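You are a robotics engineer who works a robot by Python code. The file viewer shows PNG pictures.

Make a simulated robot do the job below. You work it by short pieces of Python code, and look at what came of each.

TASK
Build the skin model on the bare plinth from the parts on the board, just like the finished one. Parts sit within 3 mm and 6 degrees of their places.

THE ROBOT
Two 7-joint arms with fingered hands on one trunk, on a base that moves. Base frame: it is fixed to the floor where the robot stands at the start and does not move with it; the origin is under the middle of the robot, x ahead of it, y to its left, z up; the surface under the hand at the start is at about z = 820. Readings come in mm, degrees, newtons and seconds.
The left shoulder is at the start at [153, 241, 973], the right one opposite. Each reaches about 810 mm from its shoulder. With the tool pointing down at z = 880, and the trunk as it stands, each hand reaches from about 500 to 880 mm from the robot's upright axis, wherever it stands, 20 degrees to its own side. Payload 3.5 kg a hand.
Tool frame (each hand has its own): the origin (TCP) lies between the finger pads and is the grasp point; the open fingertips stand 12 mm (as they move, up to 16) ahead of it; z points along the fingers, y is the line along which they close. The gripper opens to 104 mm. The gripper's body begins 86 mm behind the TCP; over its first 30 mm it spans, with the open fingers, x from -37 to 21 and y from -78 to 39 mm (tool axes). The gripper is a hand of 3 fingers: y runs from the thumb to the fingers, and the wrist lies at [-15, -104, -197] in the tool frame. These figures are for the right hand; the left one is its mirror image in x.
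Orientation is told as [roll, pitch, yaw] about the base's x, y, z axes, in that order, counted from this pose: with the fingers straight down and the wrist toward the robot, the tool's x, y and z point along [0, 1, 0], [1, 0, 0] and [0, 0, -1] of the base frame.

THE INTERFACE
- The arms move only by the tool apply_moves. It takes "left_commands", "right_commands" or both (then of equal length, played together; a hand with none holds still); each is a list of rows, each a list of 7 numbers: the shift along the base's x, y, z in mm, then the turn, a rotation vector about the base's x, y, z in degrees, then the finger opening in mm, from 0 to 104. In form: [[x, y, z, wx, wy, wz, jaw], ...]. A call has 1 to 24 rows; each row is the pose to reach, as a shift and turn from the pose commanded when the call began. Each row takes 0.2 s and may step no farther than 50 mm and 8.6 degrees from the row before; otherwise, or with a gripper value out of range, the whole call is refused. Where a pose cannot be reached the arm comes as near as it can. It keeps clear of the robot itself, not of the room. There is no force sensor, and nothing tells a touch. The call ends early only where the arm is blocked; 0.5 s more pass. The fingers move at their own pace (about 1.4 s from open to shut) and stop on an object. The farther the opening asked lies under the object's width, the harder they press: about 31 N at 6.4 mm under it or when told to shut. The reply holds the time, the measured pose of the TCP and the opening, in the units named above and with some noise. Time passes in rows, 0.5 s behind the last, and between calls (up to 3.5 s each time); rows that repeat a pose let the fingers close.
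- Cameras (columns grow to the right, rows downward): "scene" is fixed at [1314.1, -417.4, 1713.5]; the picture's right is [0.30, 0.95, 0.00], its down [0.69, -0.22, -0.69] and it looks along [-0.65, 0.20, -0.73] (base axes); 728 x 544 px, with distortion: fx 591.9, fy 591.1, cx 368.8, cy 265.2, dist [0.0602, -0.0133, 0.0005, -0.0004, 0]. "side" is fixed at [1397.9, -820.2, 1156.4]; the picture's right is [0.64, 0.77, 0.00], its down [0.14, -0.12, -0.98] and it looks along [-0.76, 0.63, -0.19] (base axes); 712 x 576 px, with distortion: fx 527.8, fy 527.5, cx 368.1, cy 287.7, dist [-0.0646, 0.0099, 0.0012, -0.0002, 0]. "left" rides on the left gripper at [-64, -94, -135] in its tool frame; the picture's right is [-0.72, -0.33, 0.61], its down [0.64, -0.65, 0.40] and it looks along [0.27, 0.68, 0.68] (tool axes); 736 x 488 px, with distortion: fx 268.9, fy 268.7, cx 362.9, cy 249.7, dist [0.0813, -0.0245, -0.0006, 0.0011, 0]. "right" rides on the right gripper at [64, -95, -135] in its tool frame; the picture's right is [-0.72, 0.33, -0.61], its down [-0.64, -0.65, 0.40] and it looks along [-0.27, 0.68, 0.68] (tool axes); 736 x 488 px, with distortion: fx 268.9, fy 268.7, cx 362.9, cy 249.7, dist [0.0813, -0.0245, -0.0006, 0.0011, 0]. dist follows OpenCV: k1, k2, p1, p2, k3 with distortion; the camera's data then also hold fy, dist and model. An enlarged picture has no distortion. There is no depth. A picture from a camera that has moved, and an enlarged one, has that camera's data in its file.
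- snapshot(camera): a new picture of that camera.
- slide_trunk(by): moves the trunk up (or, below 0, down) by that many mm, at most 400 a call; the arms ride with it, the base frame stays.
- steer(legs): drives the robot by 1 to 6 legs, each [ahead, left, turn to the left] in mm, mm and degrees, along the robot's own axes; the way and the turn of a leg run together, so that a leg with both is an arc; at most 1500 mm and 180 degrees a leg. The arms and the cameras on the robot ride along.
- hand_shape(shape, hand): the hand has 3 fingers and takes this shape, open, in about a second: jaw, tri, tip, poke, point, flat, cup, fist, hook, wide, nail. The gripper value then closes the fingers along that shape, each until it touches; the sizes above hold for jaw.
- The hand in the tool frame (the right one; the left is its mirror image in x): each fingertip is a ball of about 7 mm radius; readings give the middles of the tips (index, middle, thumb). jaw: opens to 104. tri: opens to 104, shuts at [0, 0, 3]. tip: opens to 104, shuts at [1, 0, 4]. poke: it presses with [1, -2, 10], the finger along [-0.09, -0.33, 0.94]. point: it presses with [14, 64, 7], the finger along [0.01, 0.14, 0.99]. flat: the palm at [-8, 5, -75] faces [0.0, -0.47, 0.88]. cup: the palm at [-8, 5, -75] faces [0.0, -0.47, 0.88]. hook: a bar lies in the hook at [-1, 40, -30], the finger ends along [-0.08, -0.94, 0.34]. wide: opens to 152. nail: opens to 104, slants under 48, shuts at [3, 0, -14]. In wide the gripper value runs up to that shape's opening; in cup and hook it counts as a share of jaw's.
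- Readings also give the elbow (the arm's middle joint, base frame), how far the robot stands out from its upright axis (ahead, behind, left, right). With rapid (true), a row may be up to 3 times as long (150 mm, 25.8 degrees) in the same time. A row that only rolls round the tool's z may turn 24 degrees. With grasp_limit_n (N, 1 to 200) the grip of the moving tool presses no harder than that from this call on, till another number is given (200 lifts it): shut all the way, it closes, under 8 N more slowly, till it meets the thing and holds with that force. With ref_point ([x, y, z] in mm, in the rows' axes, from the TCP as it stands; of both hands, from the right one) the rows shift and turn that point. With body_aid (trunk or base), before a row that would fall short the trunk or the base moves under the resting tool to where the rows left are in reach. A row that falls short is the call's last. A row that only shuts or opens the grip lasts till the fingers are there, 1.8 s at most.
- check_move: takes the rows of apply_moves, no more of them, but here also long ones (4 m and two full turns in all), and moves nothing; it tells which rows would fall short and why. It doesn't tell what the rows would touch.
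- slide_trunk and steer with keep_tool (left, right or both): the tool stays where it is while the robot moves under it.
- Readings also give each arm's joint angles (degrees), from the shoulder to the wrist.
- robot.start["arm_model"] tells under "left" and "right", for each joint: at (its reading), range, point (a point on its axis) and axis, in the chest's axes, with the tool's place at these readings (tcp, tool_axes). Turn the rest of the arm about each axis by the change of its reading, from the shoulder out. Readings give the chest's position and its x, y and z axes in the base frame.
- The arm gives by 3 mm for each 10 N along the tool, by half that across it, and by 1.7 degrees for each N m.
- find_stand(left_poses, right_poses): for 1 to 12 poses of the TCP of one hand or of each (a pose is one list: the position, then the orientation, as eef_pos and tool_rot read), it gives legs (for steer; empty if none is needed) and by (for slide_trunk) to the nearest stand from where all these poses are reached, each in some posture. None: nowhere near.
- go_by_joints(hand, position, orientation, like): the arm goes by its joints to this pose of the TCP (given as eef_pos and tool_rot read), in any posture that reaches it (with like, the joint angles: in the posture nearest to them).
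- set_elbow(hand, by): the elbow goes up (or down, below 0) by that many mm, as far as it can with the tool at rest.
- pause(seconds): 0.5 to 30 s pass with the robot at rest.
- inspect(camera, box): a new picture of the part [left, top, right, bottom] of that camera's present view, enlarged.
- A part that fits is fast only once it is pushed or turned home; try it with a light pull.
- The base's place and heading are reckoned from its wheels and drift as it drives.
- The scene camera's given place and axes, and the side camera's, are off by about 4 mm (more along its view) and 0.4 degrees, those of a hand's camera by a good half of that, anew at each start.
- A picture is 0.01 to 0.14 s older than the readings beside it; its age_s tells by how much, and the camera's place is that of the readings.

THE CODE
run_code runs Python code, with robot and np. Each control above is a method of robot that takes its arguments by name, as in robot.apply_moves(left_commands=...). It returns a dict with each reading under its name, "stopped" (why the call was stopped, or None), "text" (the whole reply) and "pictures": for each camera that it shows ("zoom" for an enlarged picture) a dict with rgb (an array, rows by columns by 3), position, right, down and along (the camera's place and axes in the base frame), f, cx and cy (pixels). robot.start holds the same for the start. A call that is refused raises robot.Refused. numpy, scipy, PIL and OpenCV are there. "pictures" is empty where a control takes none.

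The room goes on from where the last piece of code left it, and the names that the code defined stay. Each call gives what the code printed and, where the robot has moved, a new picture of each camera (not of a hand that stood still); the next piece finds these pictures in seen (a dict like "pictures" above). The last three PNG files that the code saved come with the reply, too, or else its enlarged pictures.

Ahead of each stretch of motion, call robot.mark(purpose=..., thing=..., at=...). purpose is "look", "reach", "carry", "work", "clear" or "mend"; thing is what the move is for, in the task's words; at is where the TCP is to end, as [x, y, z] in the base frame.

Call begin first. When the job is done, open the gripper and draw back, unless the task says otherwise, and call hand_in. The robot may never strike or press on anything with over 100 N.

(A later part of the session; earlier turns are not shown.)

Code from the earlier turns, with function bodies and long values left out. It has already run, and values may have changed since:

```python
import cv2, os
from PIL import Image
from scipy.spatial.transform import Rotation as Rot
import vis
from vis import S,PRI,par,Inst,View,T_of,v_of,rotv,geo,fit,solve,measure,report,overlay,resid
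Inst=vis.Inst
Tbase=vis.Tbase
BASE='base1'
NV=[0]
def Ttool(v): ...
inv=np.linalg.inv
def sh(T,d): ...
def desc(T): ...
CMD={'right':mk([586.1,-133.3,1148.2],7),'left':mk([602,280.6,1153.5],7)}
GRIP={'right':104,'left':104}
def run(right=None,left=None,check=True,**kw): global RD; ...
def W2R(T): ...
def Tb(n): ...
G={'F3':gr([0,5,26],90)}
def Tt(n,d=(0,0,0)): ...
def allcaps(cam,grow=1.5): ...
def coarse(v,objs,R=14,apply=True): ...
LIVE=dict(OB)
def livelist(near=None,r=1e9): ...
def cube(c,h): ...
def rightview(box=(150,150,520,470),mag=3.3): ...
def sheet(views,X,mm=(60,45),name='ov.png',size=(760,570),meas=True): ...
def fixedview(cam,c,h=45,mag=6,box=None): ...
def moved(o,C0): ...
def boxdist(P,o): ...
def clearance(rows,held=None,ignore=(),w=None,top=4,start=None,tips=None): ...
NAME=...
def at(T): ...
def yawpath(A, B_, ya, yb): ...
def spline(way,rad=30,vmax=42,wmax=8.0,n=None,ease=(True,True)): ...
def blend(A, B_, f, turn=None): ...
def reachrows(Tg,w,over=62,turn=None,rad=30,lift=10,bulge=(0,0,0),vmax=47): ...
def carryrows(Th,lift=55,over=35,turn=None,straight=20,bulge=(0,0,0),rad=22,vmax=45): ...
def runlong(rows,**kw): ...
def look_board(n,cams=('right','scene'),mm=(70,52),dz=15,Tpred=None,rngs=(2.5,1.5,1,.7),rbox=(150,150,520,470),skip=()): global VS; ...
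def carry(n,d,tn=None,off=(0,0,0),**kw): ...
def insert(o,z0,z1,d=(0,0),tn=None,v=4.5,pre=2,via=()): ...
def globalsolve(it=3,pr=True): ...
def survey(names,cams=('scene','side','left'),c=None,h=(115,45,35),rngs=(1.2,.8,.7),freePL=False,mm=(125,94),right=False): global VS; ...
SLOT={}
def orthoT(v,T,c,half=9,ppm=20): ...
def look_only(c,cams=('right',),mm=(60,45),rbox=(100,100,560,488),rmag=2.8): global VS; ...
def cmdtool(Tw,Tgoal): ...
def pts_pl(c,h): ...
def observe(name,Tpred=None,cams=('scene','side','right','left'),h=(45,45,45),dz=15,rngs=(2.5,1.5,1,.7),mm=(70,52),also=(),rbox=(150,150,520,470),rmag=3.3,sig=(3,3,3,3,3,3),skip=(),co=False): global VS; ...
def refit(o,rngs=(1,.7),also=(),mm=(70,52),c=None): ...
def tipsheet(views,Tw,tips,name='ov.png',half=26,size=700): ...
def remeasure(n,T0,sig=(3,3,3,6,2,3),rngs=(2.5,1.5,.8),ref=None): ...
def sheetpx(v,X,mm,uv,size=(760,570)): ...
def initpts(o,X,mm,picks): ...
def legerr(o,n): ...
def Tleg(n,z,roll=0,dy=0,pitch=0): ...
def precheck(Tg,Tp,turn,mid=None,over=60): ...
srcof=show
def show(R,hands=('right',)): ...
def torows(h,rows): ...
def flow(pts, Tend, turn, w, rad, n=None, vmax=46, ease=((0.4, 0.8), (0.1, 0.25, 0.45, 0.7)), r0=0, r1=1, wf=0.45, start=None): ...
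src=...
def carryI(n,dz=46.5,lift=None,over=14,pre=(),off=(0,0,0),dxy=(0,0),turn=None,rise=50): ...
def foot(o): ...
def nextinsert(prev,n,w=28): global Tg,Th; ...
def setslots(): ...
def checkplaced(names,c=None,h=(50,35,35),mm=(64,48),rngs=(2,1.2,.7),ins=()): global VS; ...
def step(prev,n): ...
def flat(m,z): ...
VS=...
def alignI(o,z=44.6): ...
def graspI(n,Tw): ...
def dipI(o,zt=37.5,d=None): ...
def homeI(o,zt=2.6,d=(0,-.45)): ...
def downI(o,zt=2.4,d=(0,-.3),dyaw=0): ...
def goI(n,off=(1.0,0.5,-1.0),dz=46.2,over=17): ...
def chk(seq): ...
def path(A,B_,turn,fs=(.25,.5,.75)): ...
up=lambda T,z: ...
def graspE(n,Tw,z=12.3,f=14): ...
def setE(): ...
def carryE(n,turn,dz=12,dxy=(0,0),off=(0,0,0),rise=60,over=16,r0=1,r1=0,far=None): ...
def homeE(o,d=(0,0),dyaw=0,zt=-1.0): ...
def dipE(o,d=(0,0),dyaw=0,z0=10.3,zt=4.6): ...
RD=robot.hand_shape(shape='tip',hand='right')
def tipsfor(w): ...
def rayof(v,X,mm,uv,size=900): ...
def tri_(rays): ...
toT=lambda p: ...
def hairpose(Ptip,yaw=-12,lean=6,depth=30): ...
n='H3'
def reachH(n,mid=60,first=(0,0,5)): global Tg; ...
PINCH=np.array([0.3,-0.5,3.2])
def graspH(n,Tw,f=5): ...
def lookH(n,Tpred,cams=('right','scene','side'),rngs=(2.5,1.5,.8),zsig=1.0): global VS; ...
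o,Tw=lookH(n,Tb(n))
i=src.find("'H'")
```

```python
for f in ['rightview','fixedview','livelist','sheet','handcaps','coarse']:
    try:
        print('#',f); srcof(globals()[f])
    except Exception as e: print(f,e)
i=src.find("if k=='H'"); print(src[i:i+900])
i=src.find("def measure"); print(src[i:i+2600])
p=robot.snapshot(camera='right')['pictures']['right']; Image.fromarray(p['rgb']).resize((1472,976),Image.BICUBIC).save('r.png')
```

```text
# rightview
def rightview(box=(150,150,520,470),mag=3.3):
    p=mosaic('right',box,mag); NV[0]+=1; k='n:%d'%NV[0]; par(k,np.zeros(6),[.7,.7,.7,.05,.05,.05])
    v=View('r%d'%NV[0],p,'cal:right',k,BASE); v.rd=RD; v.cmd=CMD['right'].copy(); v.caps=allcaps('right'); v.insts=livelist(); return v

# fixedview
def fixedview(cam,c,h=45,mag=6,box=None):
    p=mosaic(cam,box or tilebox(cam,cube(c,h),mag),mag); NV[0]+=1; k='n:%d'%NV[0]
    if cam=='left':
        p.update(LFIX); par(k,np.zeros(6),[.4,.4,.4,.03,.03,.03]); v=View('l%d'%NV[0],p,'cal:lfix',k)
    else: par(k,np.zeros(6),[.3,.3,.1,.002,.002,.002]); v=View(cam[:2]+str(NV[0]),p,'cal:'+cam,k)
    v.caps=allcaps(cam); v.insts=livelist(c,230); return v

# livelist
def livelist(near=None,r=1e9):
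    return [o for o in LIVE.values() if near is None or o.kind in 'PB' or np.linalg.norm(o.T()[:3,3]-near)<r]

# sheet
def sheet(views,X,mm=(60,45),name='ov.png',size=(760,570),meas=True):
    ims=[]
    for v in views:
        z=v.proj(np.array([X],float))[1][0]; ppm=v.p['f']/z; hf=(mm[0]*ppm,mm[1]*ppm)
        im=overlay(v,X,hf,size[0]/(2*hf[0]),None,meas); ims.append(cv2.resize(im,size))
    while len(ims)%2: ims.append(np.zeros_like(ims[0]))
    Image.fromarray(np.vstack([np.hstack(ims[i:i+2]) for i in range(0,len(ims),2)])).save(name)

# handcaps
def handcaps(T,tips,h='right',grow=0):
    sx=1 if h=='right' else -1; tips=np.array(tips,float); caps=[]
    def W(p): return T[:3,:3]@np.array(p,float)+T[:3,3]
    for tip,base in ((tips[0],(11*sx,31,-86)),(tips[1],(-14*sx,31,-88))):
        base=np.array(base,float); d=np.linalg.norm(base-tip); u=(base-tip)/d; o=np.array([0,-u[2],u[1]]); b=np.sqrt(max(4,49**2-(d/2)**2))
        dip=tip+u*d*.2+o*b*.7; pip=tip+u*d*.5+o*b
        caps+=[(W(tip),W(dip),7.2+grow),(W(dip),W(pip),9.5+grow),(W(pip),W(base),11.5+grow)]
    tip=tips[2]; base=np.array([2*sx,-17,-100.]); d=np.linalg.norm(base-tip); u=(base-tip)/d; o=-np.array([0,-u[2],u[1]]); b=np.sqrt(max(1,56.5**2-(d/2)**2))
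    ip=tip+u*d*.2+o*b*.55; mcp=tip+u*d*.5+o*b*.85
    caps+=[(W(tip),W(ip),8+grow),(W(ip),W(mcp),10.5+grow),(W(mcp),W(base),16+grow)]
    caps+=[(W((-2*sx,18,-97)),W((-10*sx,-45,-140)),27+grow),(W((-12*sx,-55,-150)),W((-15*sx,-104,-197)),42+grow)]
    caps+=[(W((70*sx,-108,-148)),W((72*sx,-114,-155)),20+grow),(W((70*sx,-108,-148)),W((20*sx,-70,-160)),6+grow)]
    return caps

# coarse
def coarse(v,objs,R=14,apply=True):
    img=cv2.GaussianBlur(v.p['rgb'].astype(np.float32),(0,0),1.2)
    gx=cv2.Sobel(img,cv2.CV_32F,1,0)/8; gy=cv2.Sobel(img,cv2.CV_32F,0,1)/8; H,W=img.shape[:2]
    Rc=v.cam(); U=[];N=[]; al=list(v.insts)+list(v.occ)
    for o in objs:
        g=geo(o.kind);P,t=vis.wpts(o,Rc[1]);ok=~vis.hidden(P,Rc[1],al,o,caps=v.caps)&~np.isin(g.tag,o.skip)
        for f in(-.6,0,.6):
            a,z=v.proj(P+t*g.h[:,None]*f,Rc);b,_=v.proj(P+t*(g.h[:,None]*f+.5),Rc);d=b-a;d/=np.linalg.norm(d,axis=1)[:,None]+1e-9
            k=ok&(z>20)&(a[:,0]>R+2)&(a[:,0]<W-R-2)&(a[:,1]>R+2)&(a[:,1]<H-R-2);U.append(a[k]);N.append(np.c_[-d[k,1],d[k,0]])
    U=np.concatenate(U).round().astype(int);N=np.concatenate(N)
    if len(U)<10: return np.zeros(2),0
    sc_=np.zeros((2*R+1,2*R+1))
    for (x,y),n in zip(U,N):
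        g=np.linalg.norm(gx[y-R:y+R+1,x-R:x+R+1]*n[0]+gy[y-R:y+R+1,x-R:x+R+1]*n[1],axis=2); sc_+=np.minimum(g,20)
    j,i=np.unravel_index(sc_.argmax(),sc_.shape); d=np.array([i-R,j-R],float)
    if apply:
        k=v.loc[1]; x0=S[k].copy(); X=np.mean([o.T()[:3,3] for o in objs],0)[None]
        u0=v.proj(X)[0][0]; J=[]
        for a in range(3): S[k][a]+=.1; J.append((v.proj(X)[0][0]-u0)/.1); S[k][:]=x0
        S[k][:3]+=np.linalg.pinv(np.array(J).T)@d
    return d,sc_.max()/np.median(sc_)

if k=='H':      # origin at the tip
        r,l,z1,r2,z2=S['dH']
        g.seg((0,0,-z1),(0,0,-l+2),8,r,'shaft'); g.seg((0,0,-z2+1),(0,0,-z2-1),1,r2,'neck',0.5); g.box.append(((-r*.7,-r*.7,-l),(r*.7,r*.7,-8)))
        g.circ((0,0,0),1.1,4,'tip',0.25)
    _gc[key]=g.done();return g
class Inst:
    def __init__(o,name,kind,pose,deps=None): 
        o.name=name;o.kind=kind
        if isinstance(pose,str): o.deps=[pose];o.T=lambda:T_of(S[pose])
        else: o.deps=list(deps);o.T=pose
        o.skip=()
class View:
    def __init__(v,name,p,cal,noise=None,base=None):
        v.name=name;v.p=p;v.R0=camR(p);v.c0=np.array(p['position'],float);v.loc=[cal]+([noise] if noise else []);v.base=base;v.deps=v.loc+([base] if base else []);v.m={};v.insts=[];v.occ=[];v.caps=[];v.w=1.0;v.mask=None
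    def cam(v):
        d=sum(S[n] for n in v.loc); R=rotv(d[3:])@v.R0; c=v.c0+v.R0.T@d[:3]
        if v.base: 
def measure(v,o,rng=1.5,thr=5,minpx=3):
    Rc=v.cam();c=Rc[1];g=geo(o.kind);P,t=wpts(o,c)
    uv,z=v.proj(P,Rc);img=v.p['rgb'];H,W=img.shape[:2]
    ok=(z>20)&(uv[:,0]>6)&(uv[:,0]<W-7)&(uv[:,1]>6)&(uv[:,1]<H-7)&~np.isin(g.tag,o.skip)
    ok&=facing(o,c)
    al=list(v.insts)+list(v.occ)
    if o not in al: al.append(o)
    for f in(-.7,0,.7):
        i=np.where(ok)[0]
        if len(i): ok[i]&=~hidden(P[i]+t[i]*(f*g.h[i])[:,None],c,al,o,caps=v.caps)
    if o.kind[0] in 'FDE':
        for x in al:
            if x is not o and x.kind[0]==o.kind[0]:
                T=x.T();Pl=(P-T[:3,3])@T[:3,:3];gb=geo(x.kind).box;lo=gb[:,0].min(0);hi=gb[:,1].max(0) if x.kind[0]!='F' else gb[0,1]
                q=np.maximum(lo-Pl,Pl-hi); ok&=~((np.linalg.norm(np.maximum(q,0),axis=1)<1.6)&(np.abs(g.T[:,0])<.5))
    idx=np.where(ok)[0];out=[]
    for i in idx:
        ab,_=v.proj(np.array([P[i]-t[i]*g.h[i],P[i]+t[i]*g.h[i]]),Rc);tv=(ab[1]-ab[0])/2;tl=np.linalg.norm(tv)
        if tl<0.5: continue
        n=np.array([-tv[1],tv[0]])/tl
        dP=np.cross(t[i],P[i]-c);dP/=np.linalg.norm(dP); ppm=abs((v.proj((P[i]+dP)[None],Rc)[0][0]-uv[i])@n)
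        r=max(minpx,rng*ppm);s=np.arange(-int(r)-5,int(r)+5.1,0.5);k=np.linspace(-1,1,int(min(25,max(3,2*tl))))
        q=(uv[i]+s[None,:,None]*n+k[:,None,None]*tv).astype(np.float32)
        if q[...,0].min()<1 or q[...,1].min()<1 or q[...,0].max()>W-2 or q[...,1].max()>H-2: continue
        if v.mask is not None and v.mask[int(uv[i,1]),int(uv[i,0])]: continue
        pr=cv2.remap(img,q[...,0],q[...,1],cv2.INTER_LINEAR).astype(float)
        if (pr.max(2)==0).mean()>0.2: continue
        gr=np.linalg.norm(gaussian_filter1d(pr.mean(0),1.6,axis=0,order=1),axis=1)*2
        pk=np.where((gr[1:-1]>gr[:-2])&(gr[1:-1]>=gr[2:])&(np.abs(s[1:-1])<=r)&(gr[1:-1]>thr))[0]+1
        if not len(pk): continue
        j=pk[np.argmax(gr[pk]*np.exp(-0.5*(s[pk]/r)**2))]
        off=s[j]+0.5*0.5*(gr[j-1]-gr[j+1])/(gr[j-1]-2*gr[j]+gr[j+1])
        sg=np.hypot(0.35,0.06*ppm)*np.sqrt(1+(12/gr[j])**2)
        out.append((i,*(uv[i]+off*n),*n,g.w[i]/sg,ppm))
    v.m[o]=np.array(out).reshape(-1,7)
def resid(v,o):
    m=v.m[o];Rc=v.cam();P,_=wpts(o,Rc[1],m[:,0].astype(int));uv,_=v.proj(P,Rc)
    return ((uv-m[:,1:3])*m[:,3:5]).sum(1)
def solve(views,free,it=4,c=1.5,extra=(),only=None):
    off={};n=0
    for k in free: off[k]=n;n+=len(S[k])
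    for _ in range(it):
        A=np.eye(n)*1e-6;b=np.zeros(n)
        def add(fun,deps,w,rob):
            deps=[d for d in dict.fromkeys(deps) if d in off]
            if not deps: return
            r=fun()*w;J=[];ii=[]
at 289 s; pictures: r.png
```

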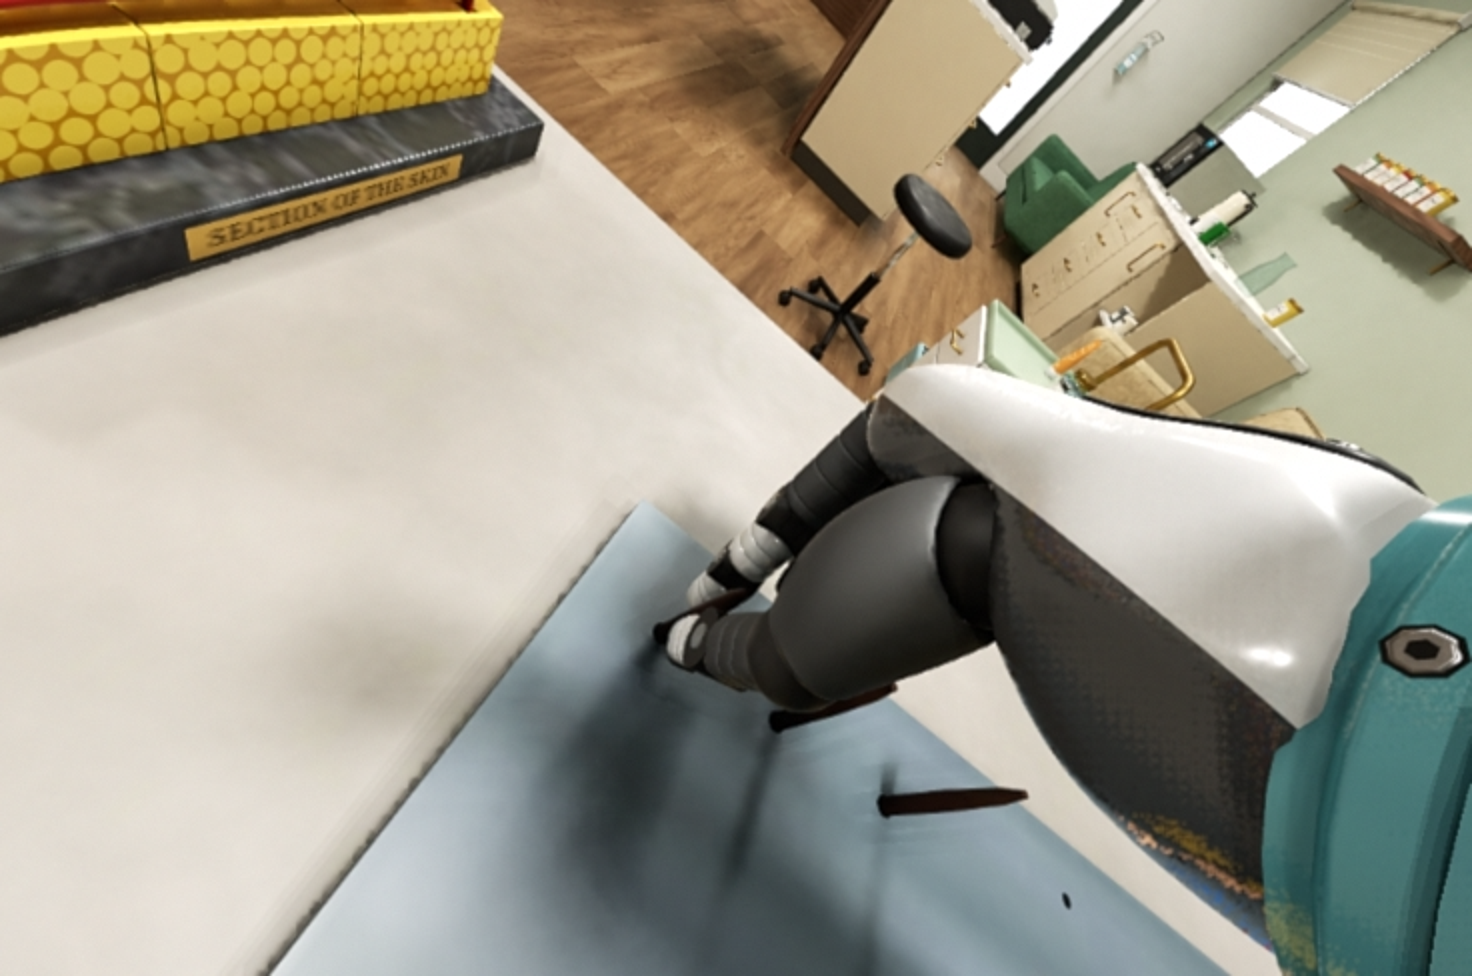

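```python
o=LIVE['H3']; c=o.T()[:3,3]-[0,0,30]
VS=[]
for cam in ('right','scene','side'):
    if cam=='right':
        v=rightview((280,250,440,380),6); v.insts=livelist(c,260)
    else: v=fixedview(cam,c,h=50)
    VS.append(v)
sheet(VS,c,(50,37.5),meas=False)
print(RD['right_fingertips'],RD['right_grip_width'])
```

```text
[[1.0, 5.1, 3.9], [-9.1, -3.5, -49.2], [0.6, -11.8, 2.8]] 0.0
at 289 s; pictures: ov.png
```

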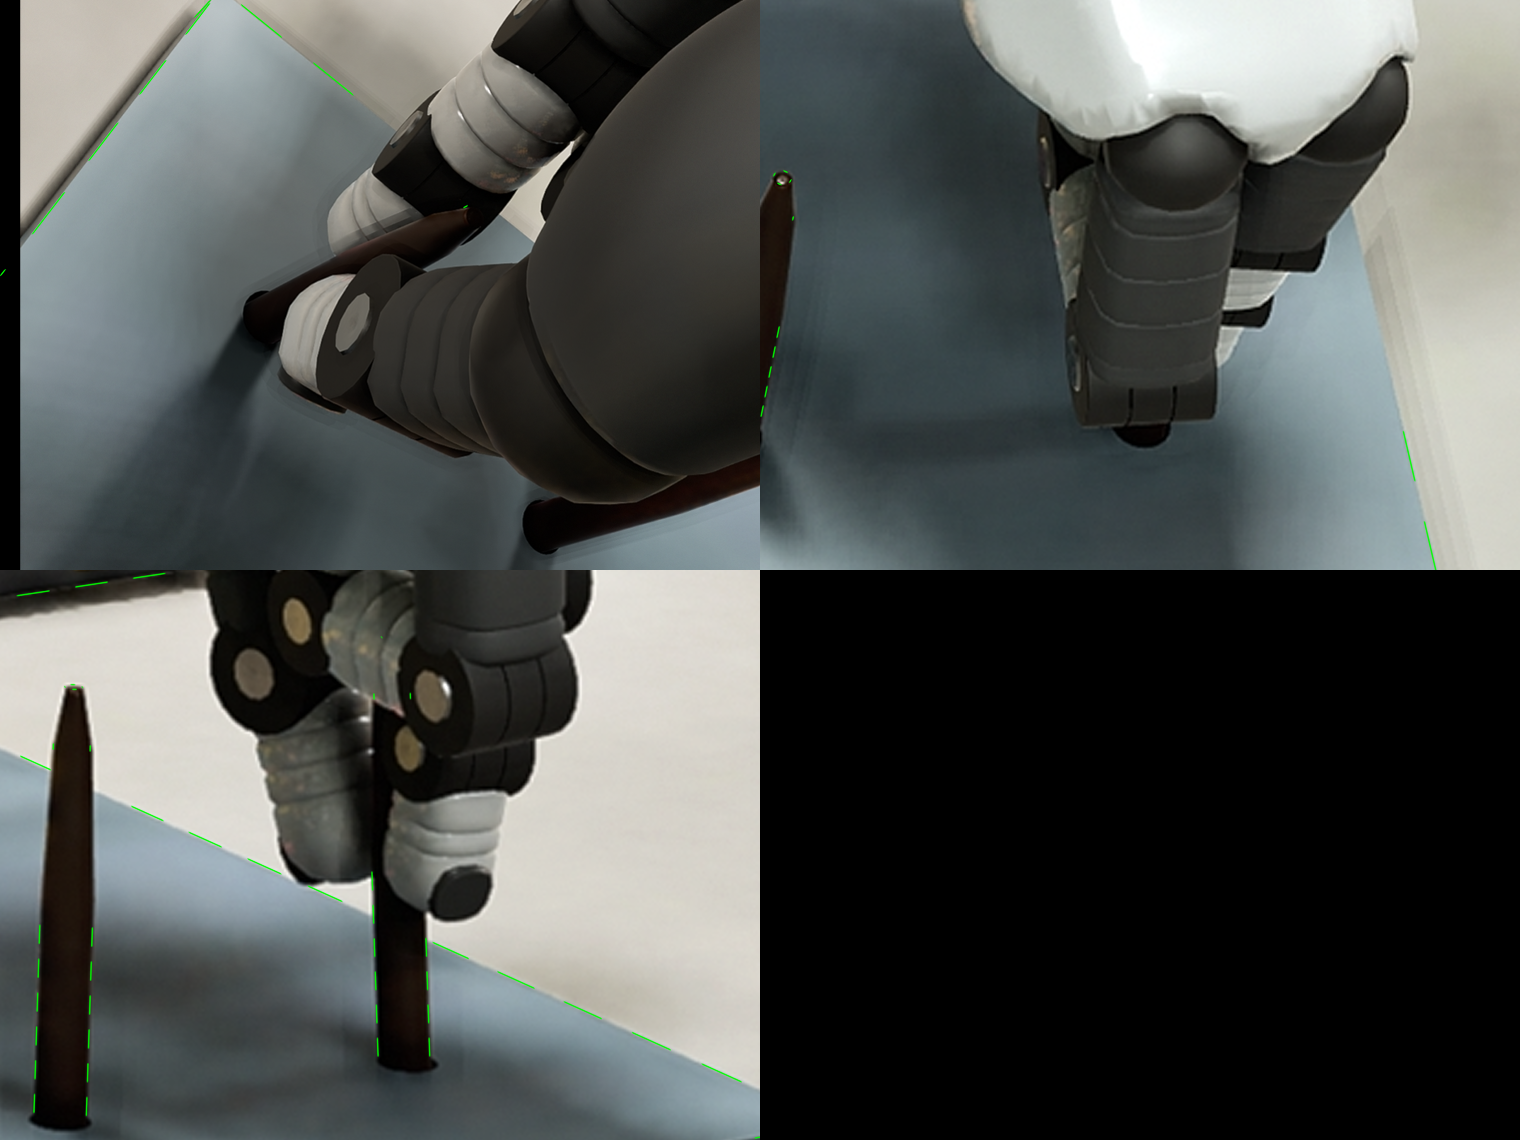

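```python
C=CMD['right'].copy(); fy=C[:3,1].copy(); fy[2]=0; fy/=np.linalg.norm(fy)
P3=W2R(Tt('HS3'))[:3,3]
robot.mark(purpose='carry',thing=NAME['H3'],at=at(hairpose(P3)))
rows=[(sh(C,fy*a+[0,0,z]),0) for a,z in((1.0,1.0),(1.7,4),(1.8,9),(1.8,17),(1.8,28),(1.8,38))]
C0=C.copy(); run(rows); print(RD['right_fingertips'])
o=LIVE['H3']; Tp=moved(o,C0); c=Tp[:3,3]-[0,0,35]
VS=[]
for cam in ('right','scene','side'):
    if cam=='right':
        v=rightview((280,250,440,380),6); v.insts=livelist(c,260)
    else: v=fixedview(cam,c,h=55)
    VS.append(v)
sheet(VS,c,(70,52.5),meas=False)
```

```text
cmd [813.74 -38.24 907.08   6.04   0.04 -11.9 ] rows 6
right t 290.9 pos [813.3 -38.4 906.4] rot [  6.   0. -12.] w 0.0 q [ 138.   36. -101.   82.   78.  -76.   68.] chest z 965.1
[[0.7, 4.5, 4.4], [-9.3, -2.7, -57.7], [0.2, -12.9, 3.6]]
at 291 s; pictures: scene, right, side, ov.png
```

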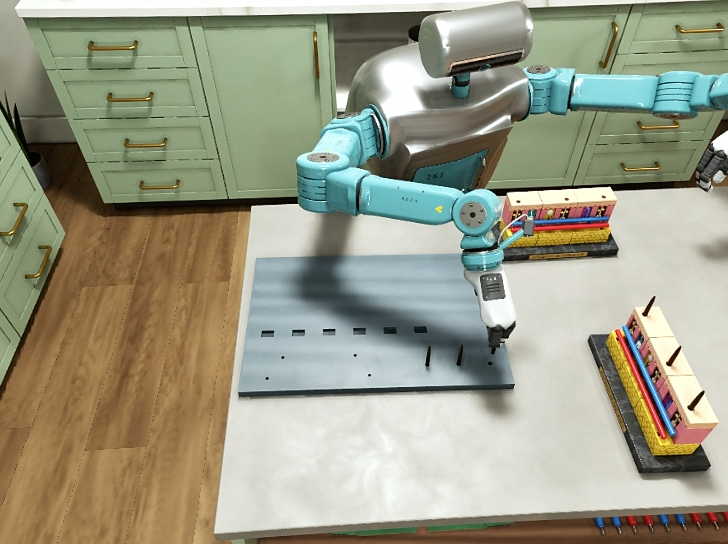

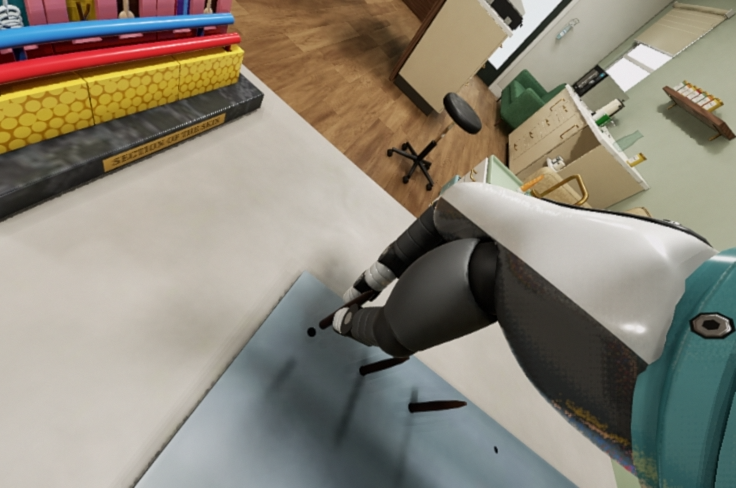

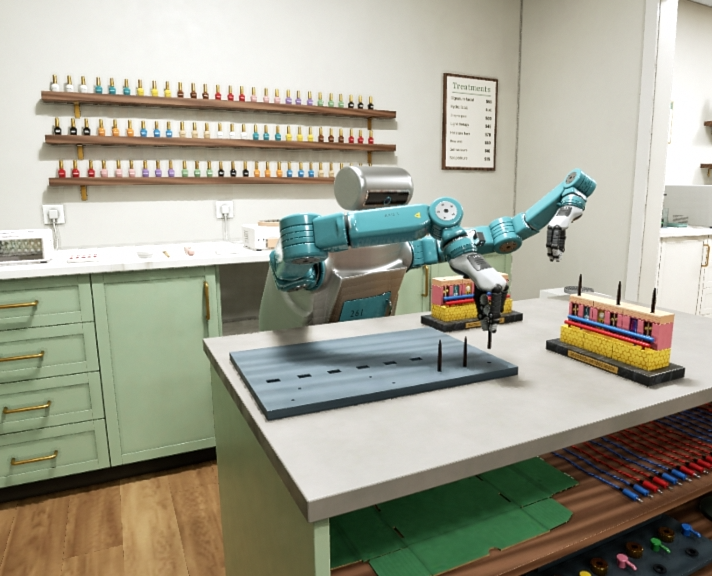

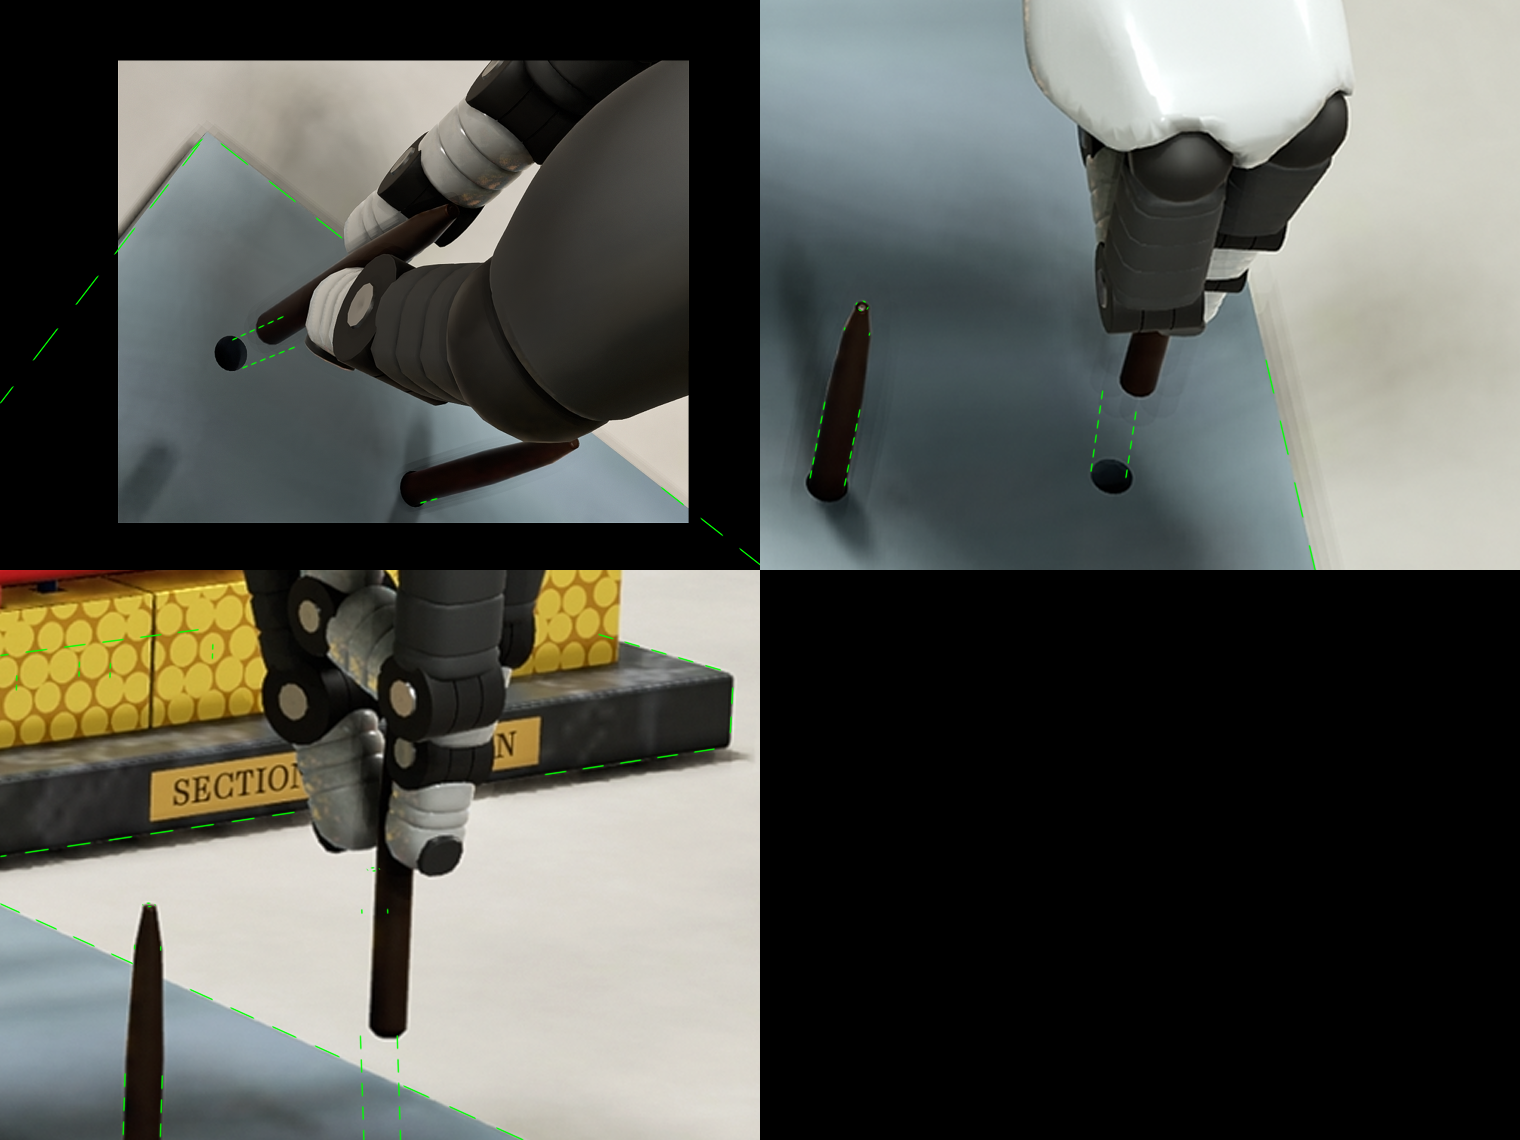

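```python
srcof(allcaps)
i=src.find("def wpts"); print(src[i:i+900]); i=src.find("def hidden"); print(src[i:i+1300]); i=src.find("def facing"); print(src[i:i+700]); i=src.find("def circ"); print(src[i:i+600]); i=src.find("def seg"); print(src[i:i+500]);i=src.find("def solve"); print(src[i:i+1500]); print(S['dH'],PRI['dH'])
```

```text
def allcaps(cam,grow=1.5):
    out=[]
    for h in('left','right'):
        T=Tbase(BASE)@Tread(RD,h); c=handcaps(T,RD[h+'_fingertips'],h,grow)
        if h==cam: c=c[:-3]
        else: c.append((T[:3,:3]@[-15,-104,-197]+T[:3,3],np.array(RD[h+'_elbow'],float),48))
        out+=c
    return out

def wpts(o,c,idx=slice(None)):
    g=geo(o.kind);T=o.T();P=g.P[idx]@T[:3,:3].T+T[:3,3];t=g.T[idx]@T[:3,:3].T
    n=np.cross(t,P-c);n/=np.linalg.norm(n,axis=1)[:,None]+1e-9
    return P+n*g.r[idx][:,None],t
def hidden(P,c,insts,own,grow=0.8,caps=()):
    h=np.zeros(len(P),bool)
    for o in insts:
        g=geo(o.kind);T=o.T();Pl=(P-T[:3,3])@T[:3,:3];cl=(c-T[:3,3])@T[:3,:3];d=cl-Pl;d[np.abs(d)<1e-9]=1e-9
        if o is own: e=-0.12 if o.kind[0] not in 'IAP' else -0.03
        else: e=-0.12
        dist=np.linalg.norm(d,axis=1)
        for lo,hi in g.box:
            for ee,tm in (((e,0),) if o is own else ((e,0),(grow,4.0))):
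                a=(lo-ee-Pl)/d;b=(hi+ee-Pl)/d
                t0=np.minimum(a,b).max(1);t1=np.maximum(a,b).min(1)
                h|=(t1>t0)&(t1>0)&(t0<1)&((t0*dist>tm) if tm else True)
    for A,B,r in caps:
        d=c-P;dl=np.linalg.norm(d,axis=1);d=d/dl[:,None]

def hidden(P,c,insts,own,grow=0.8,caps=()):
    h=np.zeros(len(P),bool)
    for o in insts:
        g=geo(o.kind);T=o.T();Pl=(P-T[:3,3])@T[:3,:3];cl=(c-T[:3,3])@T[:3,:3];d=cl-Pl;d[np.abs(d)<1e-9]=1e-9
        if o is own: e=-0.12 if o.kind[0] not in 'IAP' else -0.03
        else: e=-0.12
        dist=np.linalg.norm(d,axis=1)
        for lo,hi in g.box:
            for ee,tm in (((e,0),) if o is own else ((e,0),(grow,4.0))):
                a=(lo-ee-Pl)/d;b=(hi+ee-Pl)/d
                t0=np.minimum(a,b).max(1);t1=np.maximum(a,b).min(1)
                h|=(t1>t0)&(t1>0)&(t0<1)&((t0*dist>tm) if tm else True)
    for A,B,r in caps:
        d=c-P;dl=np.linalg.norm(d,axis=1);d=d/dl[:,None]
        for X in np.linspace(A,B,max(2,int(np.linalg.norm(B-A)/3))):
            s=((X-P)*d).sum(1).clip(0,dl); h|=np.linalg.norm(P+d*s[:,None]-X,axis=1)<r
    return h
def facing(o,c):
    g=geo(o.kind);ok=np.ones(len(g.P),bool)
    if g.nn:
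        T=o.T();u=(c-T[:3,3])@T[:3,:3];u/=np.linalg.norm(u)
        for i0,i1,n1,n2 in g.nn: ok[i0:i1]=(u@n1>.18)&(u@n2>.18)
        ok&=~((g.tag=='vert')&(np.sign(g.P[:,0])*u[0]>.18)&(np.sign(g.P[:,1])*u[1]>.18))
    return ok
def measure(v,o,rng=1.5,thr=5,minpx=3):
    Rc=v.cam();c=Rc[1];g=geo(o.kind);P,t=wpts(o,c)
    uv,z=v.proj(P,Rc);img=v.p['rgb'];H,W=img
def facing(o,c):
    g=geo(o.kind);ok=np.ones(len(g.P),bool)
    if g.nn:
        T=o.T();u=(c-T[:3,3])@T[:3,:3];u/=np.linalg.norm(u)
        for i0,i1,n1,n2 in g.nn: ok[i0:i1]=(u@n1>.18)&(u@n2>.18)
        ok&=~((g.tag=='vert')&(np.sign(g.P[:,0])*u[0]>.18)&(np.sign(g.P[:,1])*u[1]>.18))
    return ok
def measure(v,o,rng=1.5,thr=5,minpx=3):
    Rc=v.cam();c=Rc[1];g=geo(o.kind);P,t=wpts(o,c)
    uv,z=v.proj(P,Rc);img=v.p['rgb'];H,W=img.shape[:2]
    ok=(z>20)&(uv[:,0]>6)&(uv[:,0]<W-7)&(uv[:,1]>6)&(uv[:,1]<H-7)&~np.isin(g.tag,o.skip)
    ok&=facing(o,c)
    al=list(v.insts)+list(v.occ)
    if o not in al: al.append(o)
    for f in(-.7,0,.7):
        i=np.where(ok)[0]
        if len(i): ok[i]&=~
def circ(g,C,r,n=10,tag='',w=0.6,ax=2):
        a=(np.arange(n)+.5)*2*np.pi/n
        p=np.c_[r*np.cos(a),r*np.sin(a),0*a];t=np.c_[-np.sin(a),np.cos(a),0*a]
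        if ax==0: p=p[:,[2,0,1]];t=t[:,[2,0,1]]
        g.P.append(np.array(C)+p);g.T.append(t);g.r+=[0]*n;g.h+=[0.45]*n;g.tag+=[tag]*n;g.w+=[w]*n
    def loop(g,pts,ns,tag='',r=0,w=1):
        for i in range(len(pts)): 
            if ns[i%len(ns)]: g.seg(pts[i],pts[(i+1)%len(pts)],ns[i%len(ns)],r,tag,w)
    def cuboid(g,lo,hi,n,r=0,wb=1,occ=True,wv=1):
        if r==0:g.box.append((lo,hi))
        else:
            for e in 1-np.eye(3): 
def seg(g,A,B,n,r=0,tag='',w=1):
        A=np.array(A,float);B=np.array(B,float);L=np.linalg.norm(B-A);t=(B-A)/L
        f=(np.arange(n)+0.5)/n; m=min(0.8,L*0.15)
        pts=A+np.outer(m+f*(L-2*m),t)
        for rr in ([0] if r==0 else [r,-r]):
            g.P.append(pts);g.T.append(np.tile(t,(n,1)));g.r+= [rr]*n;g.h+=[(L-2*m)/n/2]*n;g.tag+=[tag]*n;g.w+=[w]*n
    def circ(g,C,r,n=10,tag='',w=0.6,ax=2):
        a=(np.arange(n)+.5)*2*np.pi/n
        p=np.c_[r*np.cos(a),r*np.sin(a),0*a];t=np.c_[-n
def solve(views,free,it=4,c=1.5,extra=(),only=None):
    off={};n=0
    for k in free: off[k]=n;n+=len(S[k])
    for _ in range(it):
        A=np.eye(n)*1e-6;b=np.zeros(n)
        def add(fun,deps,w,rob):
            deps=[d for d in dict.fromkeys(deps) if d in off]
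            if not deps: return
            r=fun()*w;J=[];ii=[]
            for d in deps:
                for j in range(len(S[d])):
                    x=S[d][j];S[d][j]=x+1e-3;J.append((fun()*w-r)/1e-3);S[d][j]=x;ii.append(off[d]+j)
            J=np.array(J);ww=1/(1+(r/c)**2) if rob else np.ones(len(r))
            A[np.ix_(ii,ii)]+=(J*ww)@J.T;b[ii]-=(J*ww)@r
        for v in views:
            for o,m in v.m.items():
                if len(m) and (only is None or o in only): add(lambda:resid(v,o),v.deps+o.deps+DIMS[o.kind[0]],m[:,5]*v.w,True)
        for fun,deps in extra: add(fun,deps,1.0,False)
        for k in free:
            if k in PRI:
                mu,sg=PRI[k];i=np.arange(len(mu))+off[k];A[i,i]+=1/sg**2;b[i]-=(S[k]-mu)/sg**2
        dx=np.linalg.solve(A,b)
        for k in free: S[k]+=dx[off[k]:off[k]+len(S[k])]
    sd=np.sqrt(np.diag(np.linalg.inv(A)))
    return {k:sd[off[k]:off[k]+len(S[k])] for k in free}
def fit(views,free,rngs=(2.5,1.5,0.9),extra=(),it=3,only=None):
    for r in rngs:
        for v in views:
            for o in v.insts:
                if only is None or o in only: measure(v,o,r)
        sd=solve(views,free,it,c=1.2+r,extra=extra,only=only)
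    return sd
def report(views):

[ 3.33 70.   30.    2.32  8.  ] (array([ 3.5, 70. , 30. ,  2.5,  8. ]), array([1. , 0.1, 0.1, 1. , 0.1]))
at 291 s; pictures: none, as the robot has not moved
```

```python
from scipy.spatial import ConvexHull
from scipy.optimize import least_squares
from scipy.ndimage import gaussian_filter1d as gf1
HL=[70.0]
def hprof(l): return [(0,1.1),(0.5,1.3),(10,2.55),(20,3.0),(28,3.33),(l-1.2,3.33),(l,2.4)]
def hrings(T,l,zmin=None):
    a=np.linspace(0,2*np.pi,72,endpoint=False); out=[]
    for s,r in hprof(l): out.append(np.c_[r*np.cos(a),r*np.sin(a),-s+0*a])
    P=np.concatenate(out); return P
def hT(x): # tip position and two tilts (world)
    T=np.eye(4); T[:3,:3]=Rot.from_rotvec(np.radians([x[3],x[4],0])).as_matrix(); T[:3,3]=x[:3]; return T
def hx(T):
    a=T[:3,2]; w=np.cross([0,0,1],a); s=np.linalg.norm(w); w=w/(s+1e-12)*np.degrees(np.arcsin(s)); return np.r_[T[:3,3],w[:2]]
def hsil(v,T,l,step=1.2):
    Pl=hrings(T,l); P=Pl@T[:3,:3].T+T[:3,3]; uv,z=v.proj(P); h=ConvexHull(uv).vertices; ppm=v.p['f']/z.mean(); out=[]; acc=0
    for i,j in zip(h,np.roll(h,-1)):
        d=uv[j]-uv[i]; L=np.linalg.norm(d); n=np.array([d[1],-d[0]])/(L+1e-9)
        while acc<L:
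            f=acc/L; out.append((*(Pl[i]*(1-f)+Pl[j]*f),*n)); acc+=step*ppm
        acc-=L
    return np.array(out),ppm
def hmeas(v,T,l,rng,caps,floor=None):
    Sx,ppm=hsil(v,T,l); P=Sx[:,:3]@T[:3,:3].T+T[:3,3]; uv,z=v.proj(P); c=v.cam()[1]; img=v.p['rgb']; H_,W_=img.shape[:2]
    hid=vis.hidden(P,c,[x for x in v.insts if x.kind[0] not in 'H'],None,caps=caps); out=[]
    if floor is not None: hid|=P[:,2]<floor
    for k in np.where(~hid)[0]:
        n=Sx[k,3:]; t=np.array([-n[1],n[0]]); r=max(2.5,rng*ppm); s=np.arange(-r-2*ppm,r+1.5*ppm,.5); q=(uv[k]+s[None,:,None]*n+np.linspace(-.4,.4,5)[:,None,None]*ppm*t).astype(np.float32)
        if q.min()<1 or q[...,0].max()>W_-2 or q[...,1].max()>H_-2: continue
        pr=cv2.remap(img,q[...,0],q[...,1],cv2.INTER_LINEAR).astype(float).mean(0); g=gf1(pr.mean(1),1.6,order=1)*2
        pk=np.where((g[1:-1]>g[:-2])&(g[1:-1]>=g[2:])&(np.abs(s[1:-1])<=r)&(g[1:-1]>4))[0]+1; ok=[]
        for j in pk:
            ins=pr[max(0,j-int(3*ppm)):max(1,j-int(1.4*ppm))].mean(0)
            if ins.mean()<75 and ins[0]>ins[2]*1.1+1: ok.append(j)
        if not ok: continue
        ok=np.array(ok); j=ok[np.argmax(np.minimum(g[ok],25)*np.exp(-.5*(s[ok]/r)**2))]; off=s[j]+.25*(g[j-1]-g[j+1])/(g[j-1]-2*g[j]+g[j+1])
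        out.append((*Sx[k,:3],*(uv[k]+off*n),*n,ppm))
    return np.array(out).reshape(-1,8)
def hfit(views,T0,free_l=False,rngs=(3,2,1.2,.8),sig=(3,3,3,6,6),grow=-1.5,floor=None):
    x0=hx(T0); x=np.r_[x0,HL[0]]
    for r in rngs:
        l0=x[5]; M=[hmeas(v,hT(x),l0,r,allcaps(v.p['cam'],grow),floor) for v in views]
        def res(y):
            T=hT(y); R=[]
            for v,m in zip(views,M):
                if not len(m): continue
                Pl=m[:,:3].copy(); Pl[:,2]-=(y[5]-l0)*np.clip((-Pl[:,2]-28)/(l0-29.2),0,1); uv,_=v.proj(Pl@T[:3,:3].T+T[:3,3]); R.append(((uv-m[:,3:5])*m[:,5:7]).sum(1)/m[:,7]/.3)
            return np.concatenate(R+[(y[:5]-x0)/np.array(sig),[(y[5]-HL[0])/(8 if free_l else .01)]])
        q=least_squares(res,x,loss='soft_l1',f_scale=1+r); x=q.x
    sd=np.sqrt(np.diag(np.linalg.inv(q.jac.T@q.jac))); print('hair pts',[len(m) for m in M],'med res mm %.2f'%(np.median(np.abs(q.fun))*.3),'x',x,'sd',sd)
    for v,m in zip(views,M): v.hm=m
    return hT(x),x[5]
def hsheet(views,T,l,mm=(56,42),size=(760,570),name='ov.png',dz=35,extra=()):
    ims=[]; X=T[:3,3]-T[:3,2]*dz
    for v in views:
        u,z=v.proj(X[None]); ppm=v.p['f']/z[0]; s=size[0]/(2*mm[0]*ppm); o_=u[0]-np.array(mm)*ppm
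        im=cv2.warpAffine(v.p['rgb'],np.array([[s,0,-o_[0]*s],[0,s,-o_[1]*s]]),size,flags=cv2.INTER_CUBIC); im=(255*(im/255.)**.75).astype(np.uint8)
        Sx,_=hsil(v,T,l,1.5); uv,_=v.proj(Sx[:,:3]@T[:3,:3].T+T[:3,3])
        for p in (uv-o_)*s: cv2.circle(im,tuple(p.round().astype(int).tolist()),1,(0,255,0),-1)
        for p in (getattr(v,'hm',np.zeros((0,8)))[:,3:5]-o_)*s: cv2.circle(im,tuple(p.round().astype(int).tolist()),1,(255,0,255),-1)
        for E in extra:
            for p in (v.proj(E)[0]-o_)*s: cv2.circle(im,tuple(p.round().astype(int).tolist()),1,(0,200,255),-1)
        ims.append(im)
    while len(ims)%2: ims.append(np.zeros_like(ims[0]))
    Image.fromarray(np.vstack([np.hstack(ims[i:i+2]) for i in range(0,len(ims),2)])).save(name)
rays=[rayof(VS[1],c,(70,52.5),(378,388),760),rayof(VS[2],c,(70,52.5),(388,464),760)]
foot=tri_(rays); print('foot',foot, 'pred tip',Tp[:3,3], 'board tip',Tb('H3')[:3,3])
# whole views for the tool pose
Tw=look_only(c,('right','scene','side'),mm=(70,52))
VS_h=VS
Tw_pin=Tw[:3,:3]@np.array([.5,-4.2,4])+Tw[:3,3]; a=Tw_pin-foot; print('pinch',Tw_pin,np.linalg.norm(a)); a/=np.linalg.norm(a)
T0=np.eye(4); T0[:3,2]=a; HL[0]=Tp[2,3]-foot[2]; T0[:3,3]=foot+a*HL[0]; T0=hT(hx(T0)); print(HL)
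Th,l=hfit(VS,T0,True); hsheet(VS,Th,l)
```

```text
foot [811.82 -35.93 863.08] pred tip [812.36 -41.56 933.64] board tip [813.84 -38.2  895.67]
coarse (array([-2., -1.]), np.float64(2.6749690286321997))
r513 H1:17/0.02 H2:2/0.23 H3:3/0.59 BD:24/0.01
sc514 H2:16/0.05 H3:2/0.22 BD:12/0.01
si515 H1:14/0.06 H2:14/0.04 H3:6/0.49 PL:32/0.35 BD:27/0.06
noise [ 0.23  0.64  1.12 -0.01  0.01  0.02] tool-cmd [ 0.92  0.51 -0.63 -0.   -0.02 -0.21]
pinch [811.53 -36.58 902.62] 39.540399081971856
[np.float64(70.55322424617486)]
hair pts [54, 7, 76] med res mm 0.04 x [810.87 -35.13 932.95  -0.87  -0.52  69.6 ] sd [0.34 0.34 0.53 0.3  0.31 0.55]
at 291 s; pictures: ov.png
```

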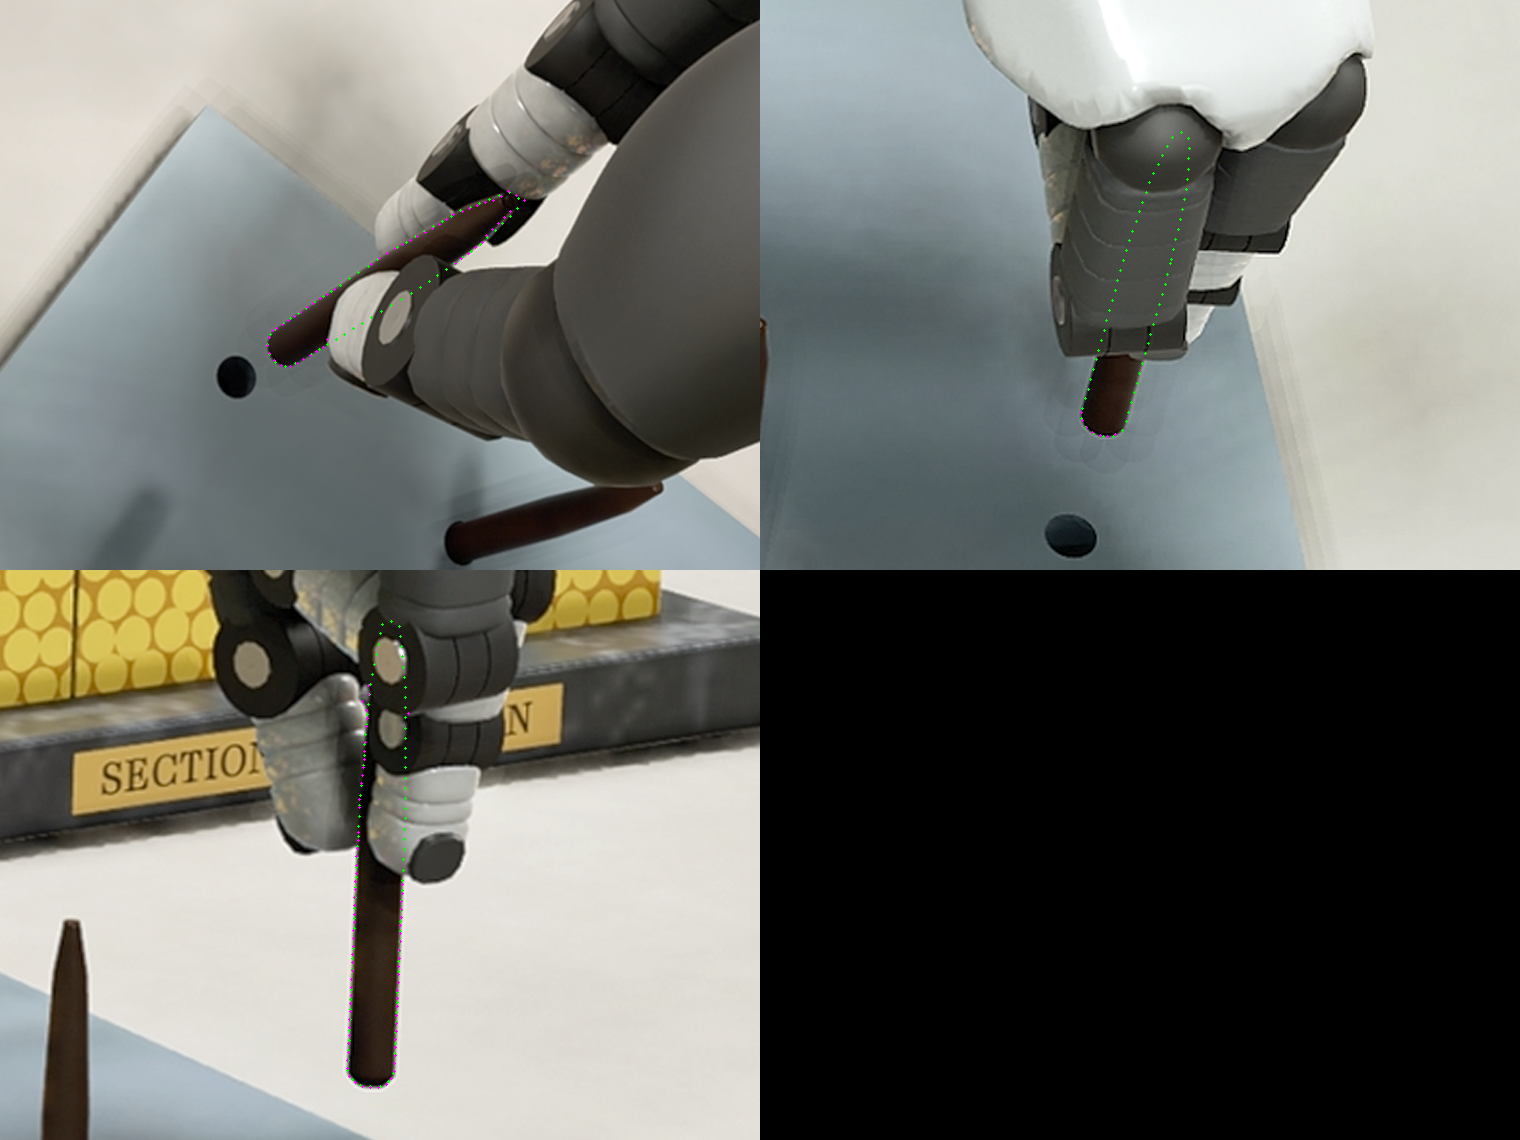

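```python
HL[0]=70.0
def sethair(n,T):
    NV[0]+=1;k='h:%d'%NV[0]; par(k,v_of(T),[3,3,3,4,4,.01]); o=Inst(n,'H',k); o.k=k; LIVE[n]=o; return o
def hgoal(n,d=(0,0,0)):
    T=np.eye(4); T[:3,3]=Tt(SLOT[n],d)[:3,3]; return T
def carryH(n,dz=27.5,off=(1.0,0,-1.0),pre=(),up0=22):
    C=pre[-1][0] if pre else CMD['right']
    Th_=sh(W2R(hgoal(n,(0,0,dz))@G[n]),-np.array(off,float)); top=Th_[:3,3]+[0,0,12]; u=top-C[:3,3]; u[2]=0; D=np.linalg.norm(u); u/=D
    A=C[:3,3]+[0,0,up0]+u*4; B_=top-u*110+[0,0,6]
    rows=list(pre)+flow([A,B_,top],Th_,None,0,rad=[up0*.8,70,10],ease=((.3,.55,.8),(.08,.22,.45,.75)),r0=2,r1=2,start=C)
    cl=clearance(rows,held=(n,G[n]),w=0,tips=RD['right_fingertips'],top=6)
    return rows,cl
Th,l=hfit(VS,Th); o=sethair('H3',Th); G['H3']=inv(Th)@Tw; print('hair in tool',(inv(Tw)@Th)[:3,2:])
rows,cl=carryH('H3'); print(len(rows)); print(np.array([desc(r[0]) for r in rows])); print(robot.check_move(right_commands=torows('right',rows))['text'])
```

```text
hair pts [54, 7, 76] med res mm 0.04 x [810.43 -34.67 933.3   -1.26  -0.9   70.  ] sd [0.22 0.22 0.12 0.22 0.21 0.01]
hair in tool [[  0.12   5.36]
 [ -0.02  -5.68]
 [ -0.99 -26.34]]
clearance [('part-E3', 7.2, 14), ('part-Ia', 15.2, 14), ('part-Ip', 23.5, 14), ('part-D3', 24.2, 14), ('hand-E3', 37.0, 14), ('part-E2', 37.2, 11)]
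14
[[ 811.85  -35.49  919.71    6.04    0.04  -11.9 ]
 [ 801.41  -20.28  933.76    6.04    0.04  -11.9 ]
 [ 782.27    7.58  942.67    6.11    0.12  -11.91]
 [ 758.36   42.41  953.8     6.23    0.24  -11.93]
 [ 734.44   77.24  964.94    6.34    0.36  -11.96]
 [ 710.52  112.06  976.07    6.45    0.48  -11.98]
 [ 686.6   146.89  987.21    6.56    0.61  -12.  ]
 [ 662.54  181.94  997.27    6.67    0.73  -12.02]
 [ 638.06  217.58 1003.44    6.79    0.85  -12.04]
 [ 613.35  253.56 1004.44    6.9     0.97  -12.06]
 [ 594.83  280.53 1002.66    7.01    1.09  -12.09]
 [ 583.81  296.57 1000.66    7.08    1.17  -12.1 ]
 [ 581.13  300.48  992.83    7.08    1.17  -12.1 ]
 [ 581.09  300.53  989.34    7.08    1.17  -12.1 ]]
every row is in reach
right fingertips at the last pose, as now bent (base frame): [[586.0, 301.0, 985.0], [577.0, 285.0, 1045.0], [569.0, 303.0, 986.0]]
at 291 s; pictures: scene, side
```

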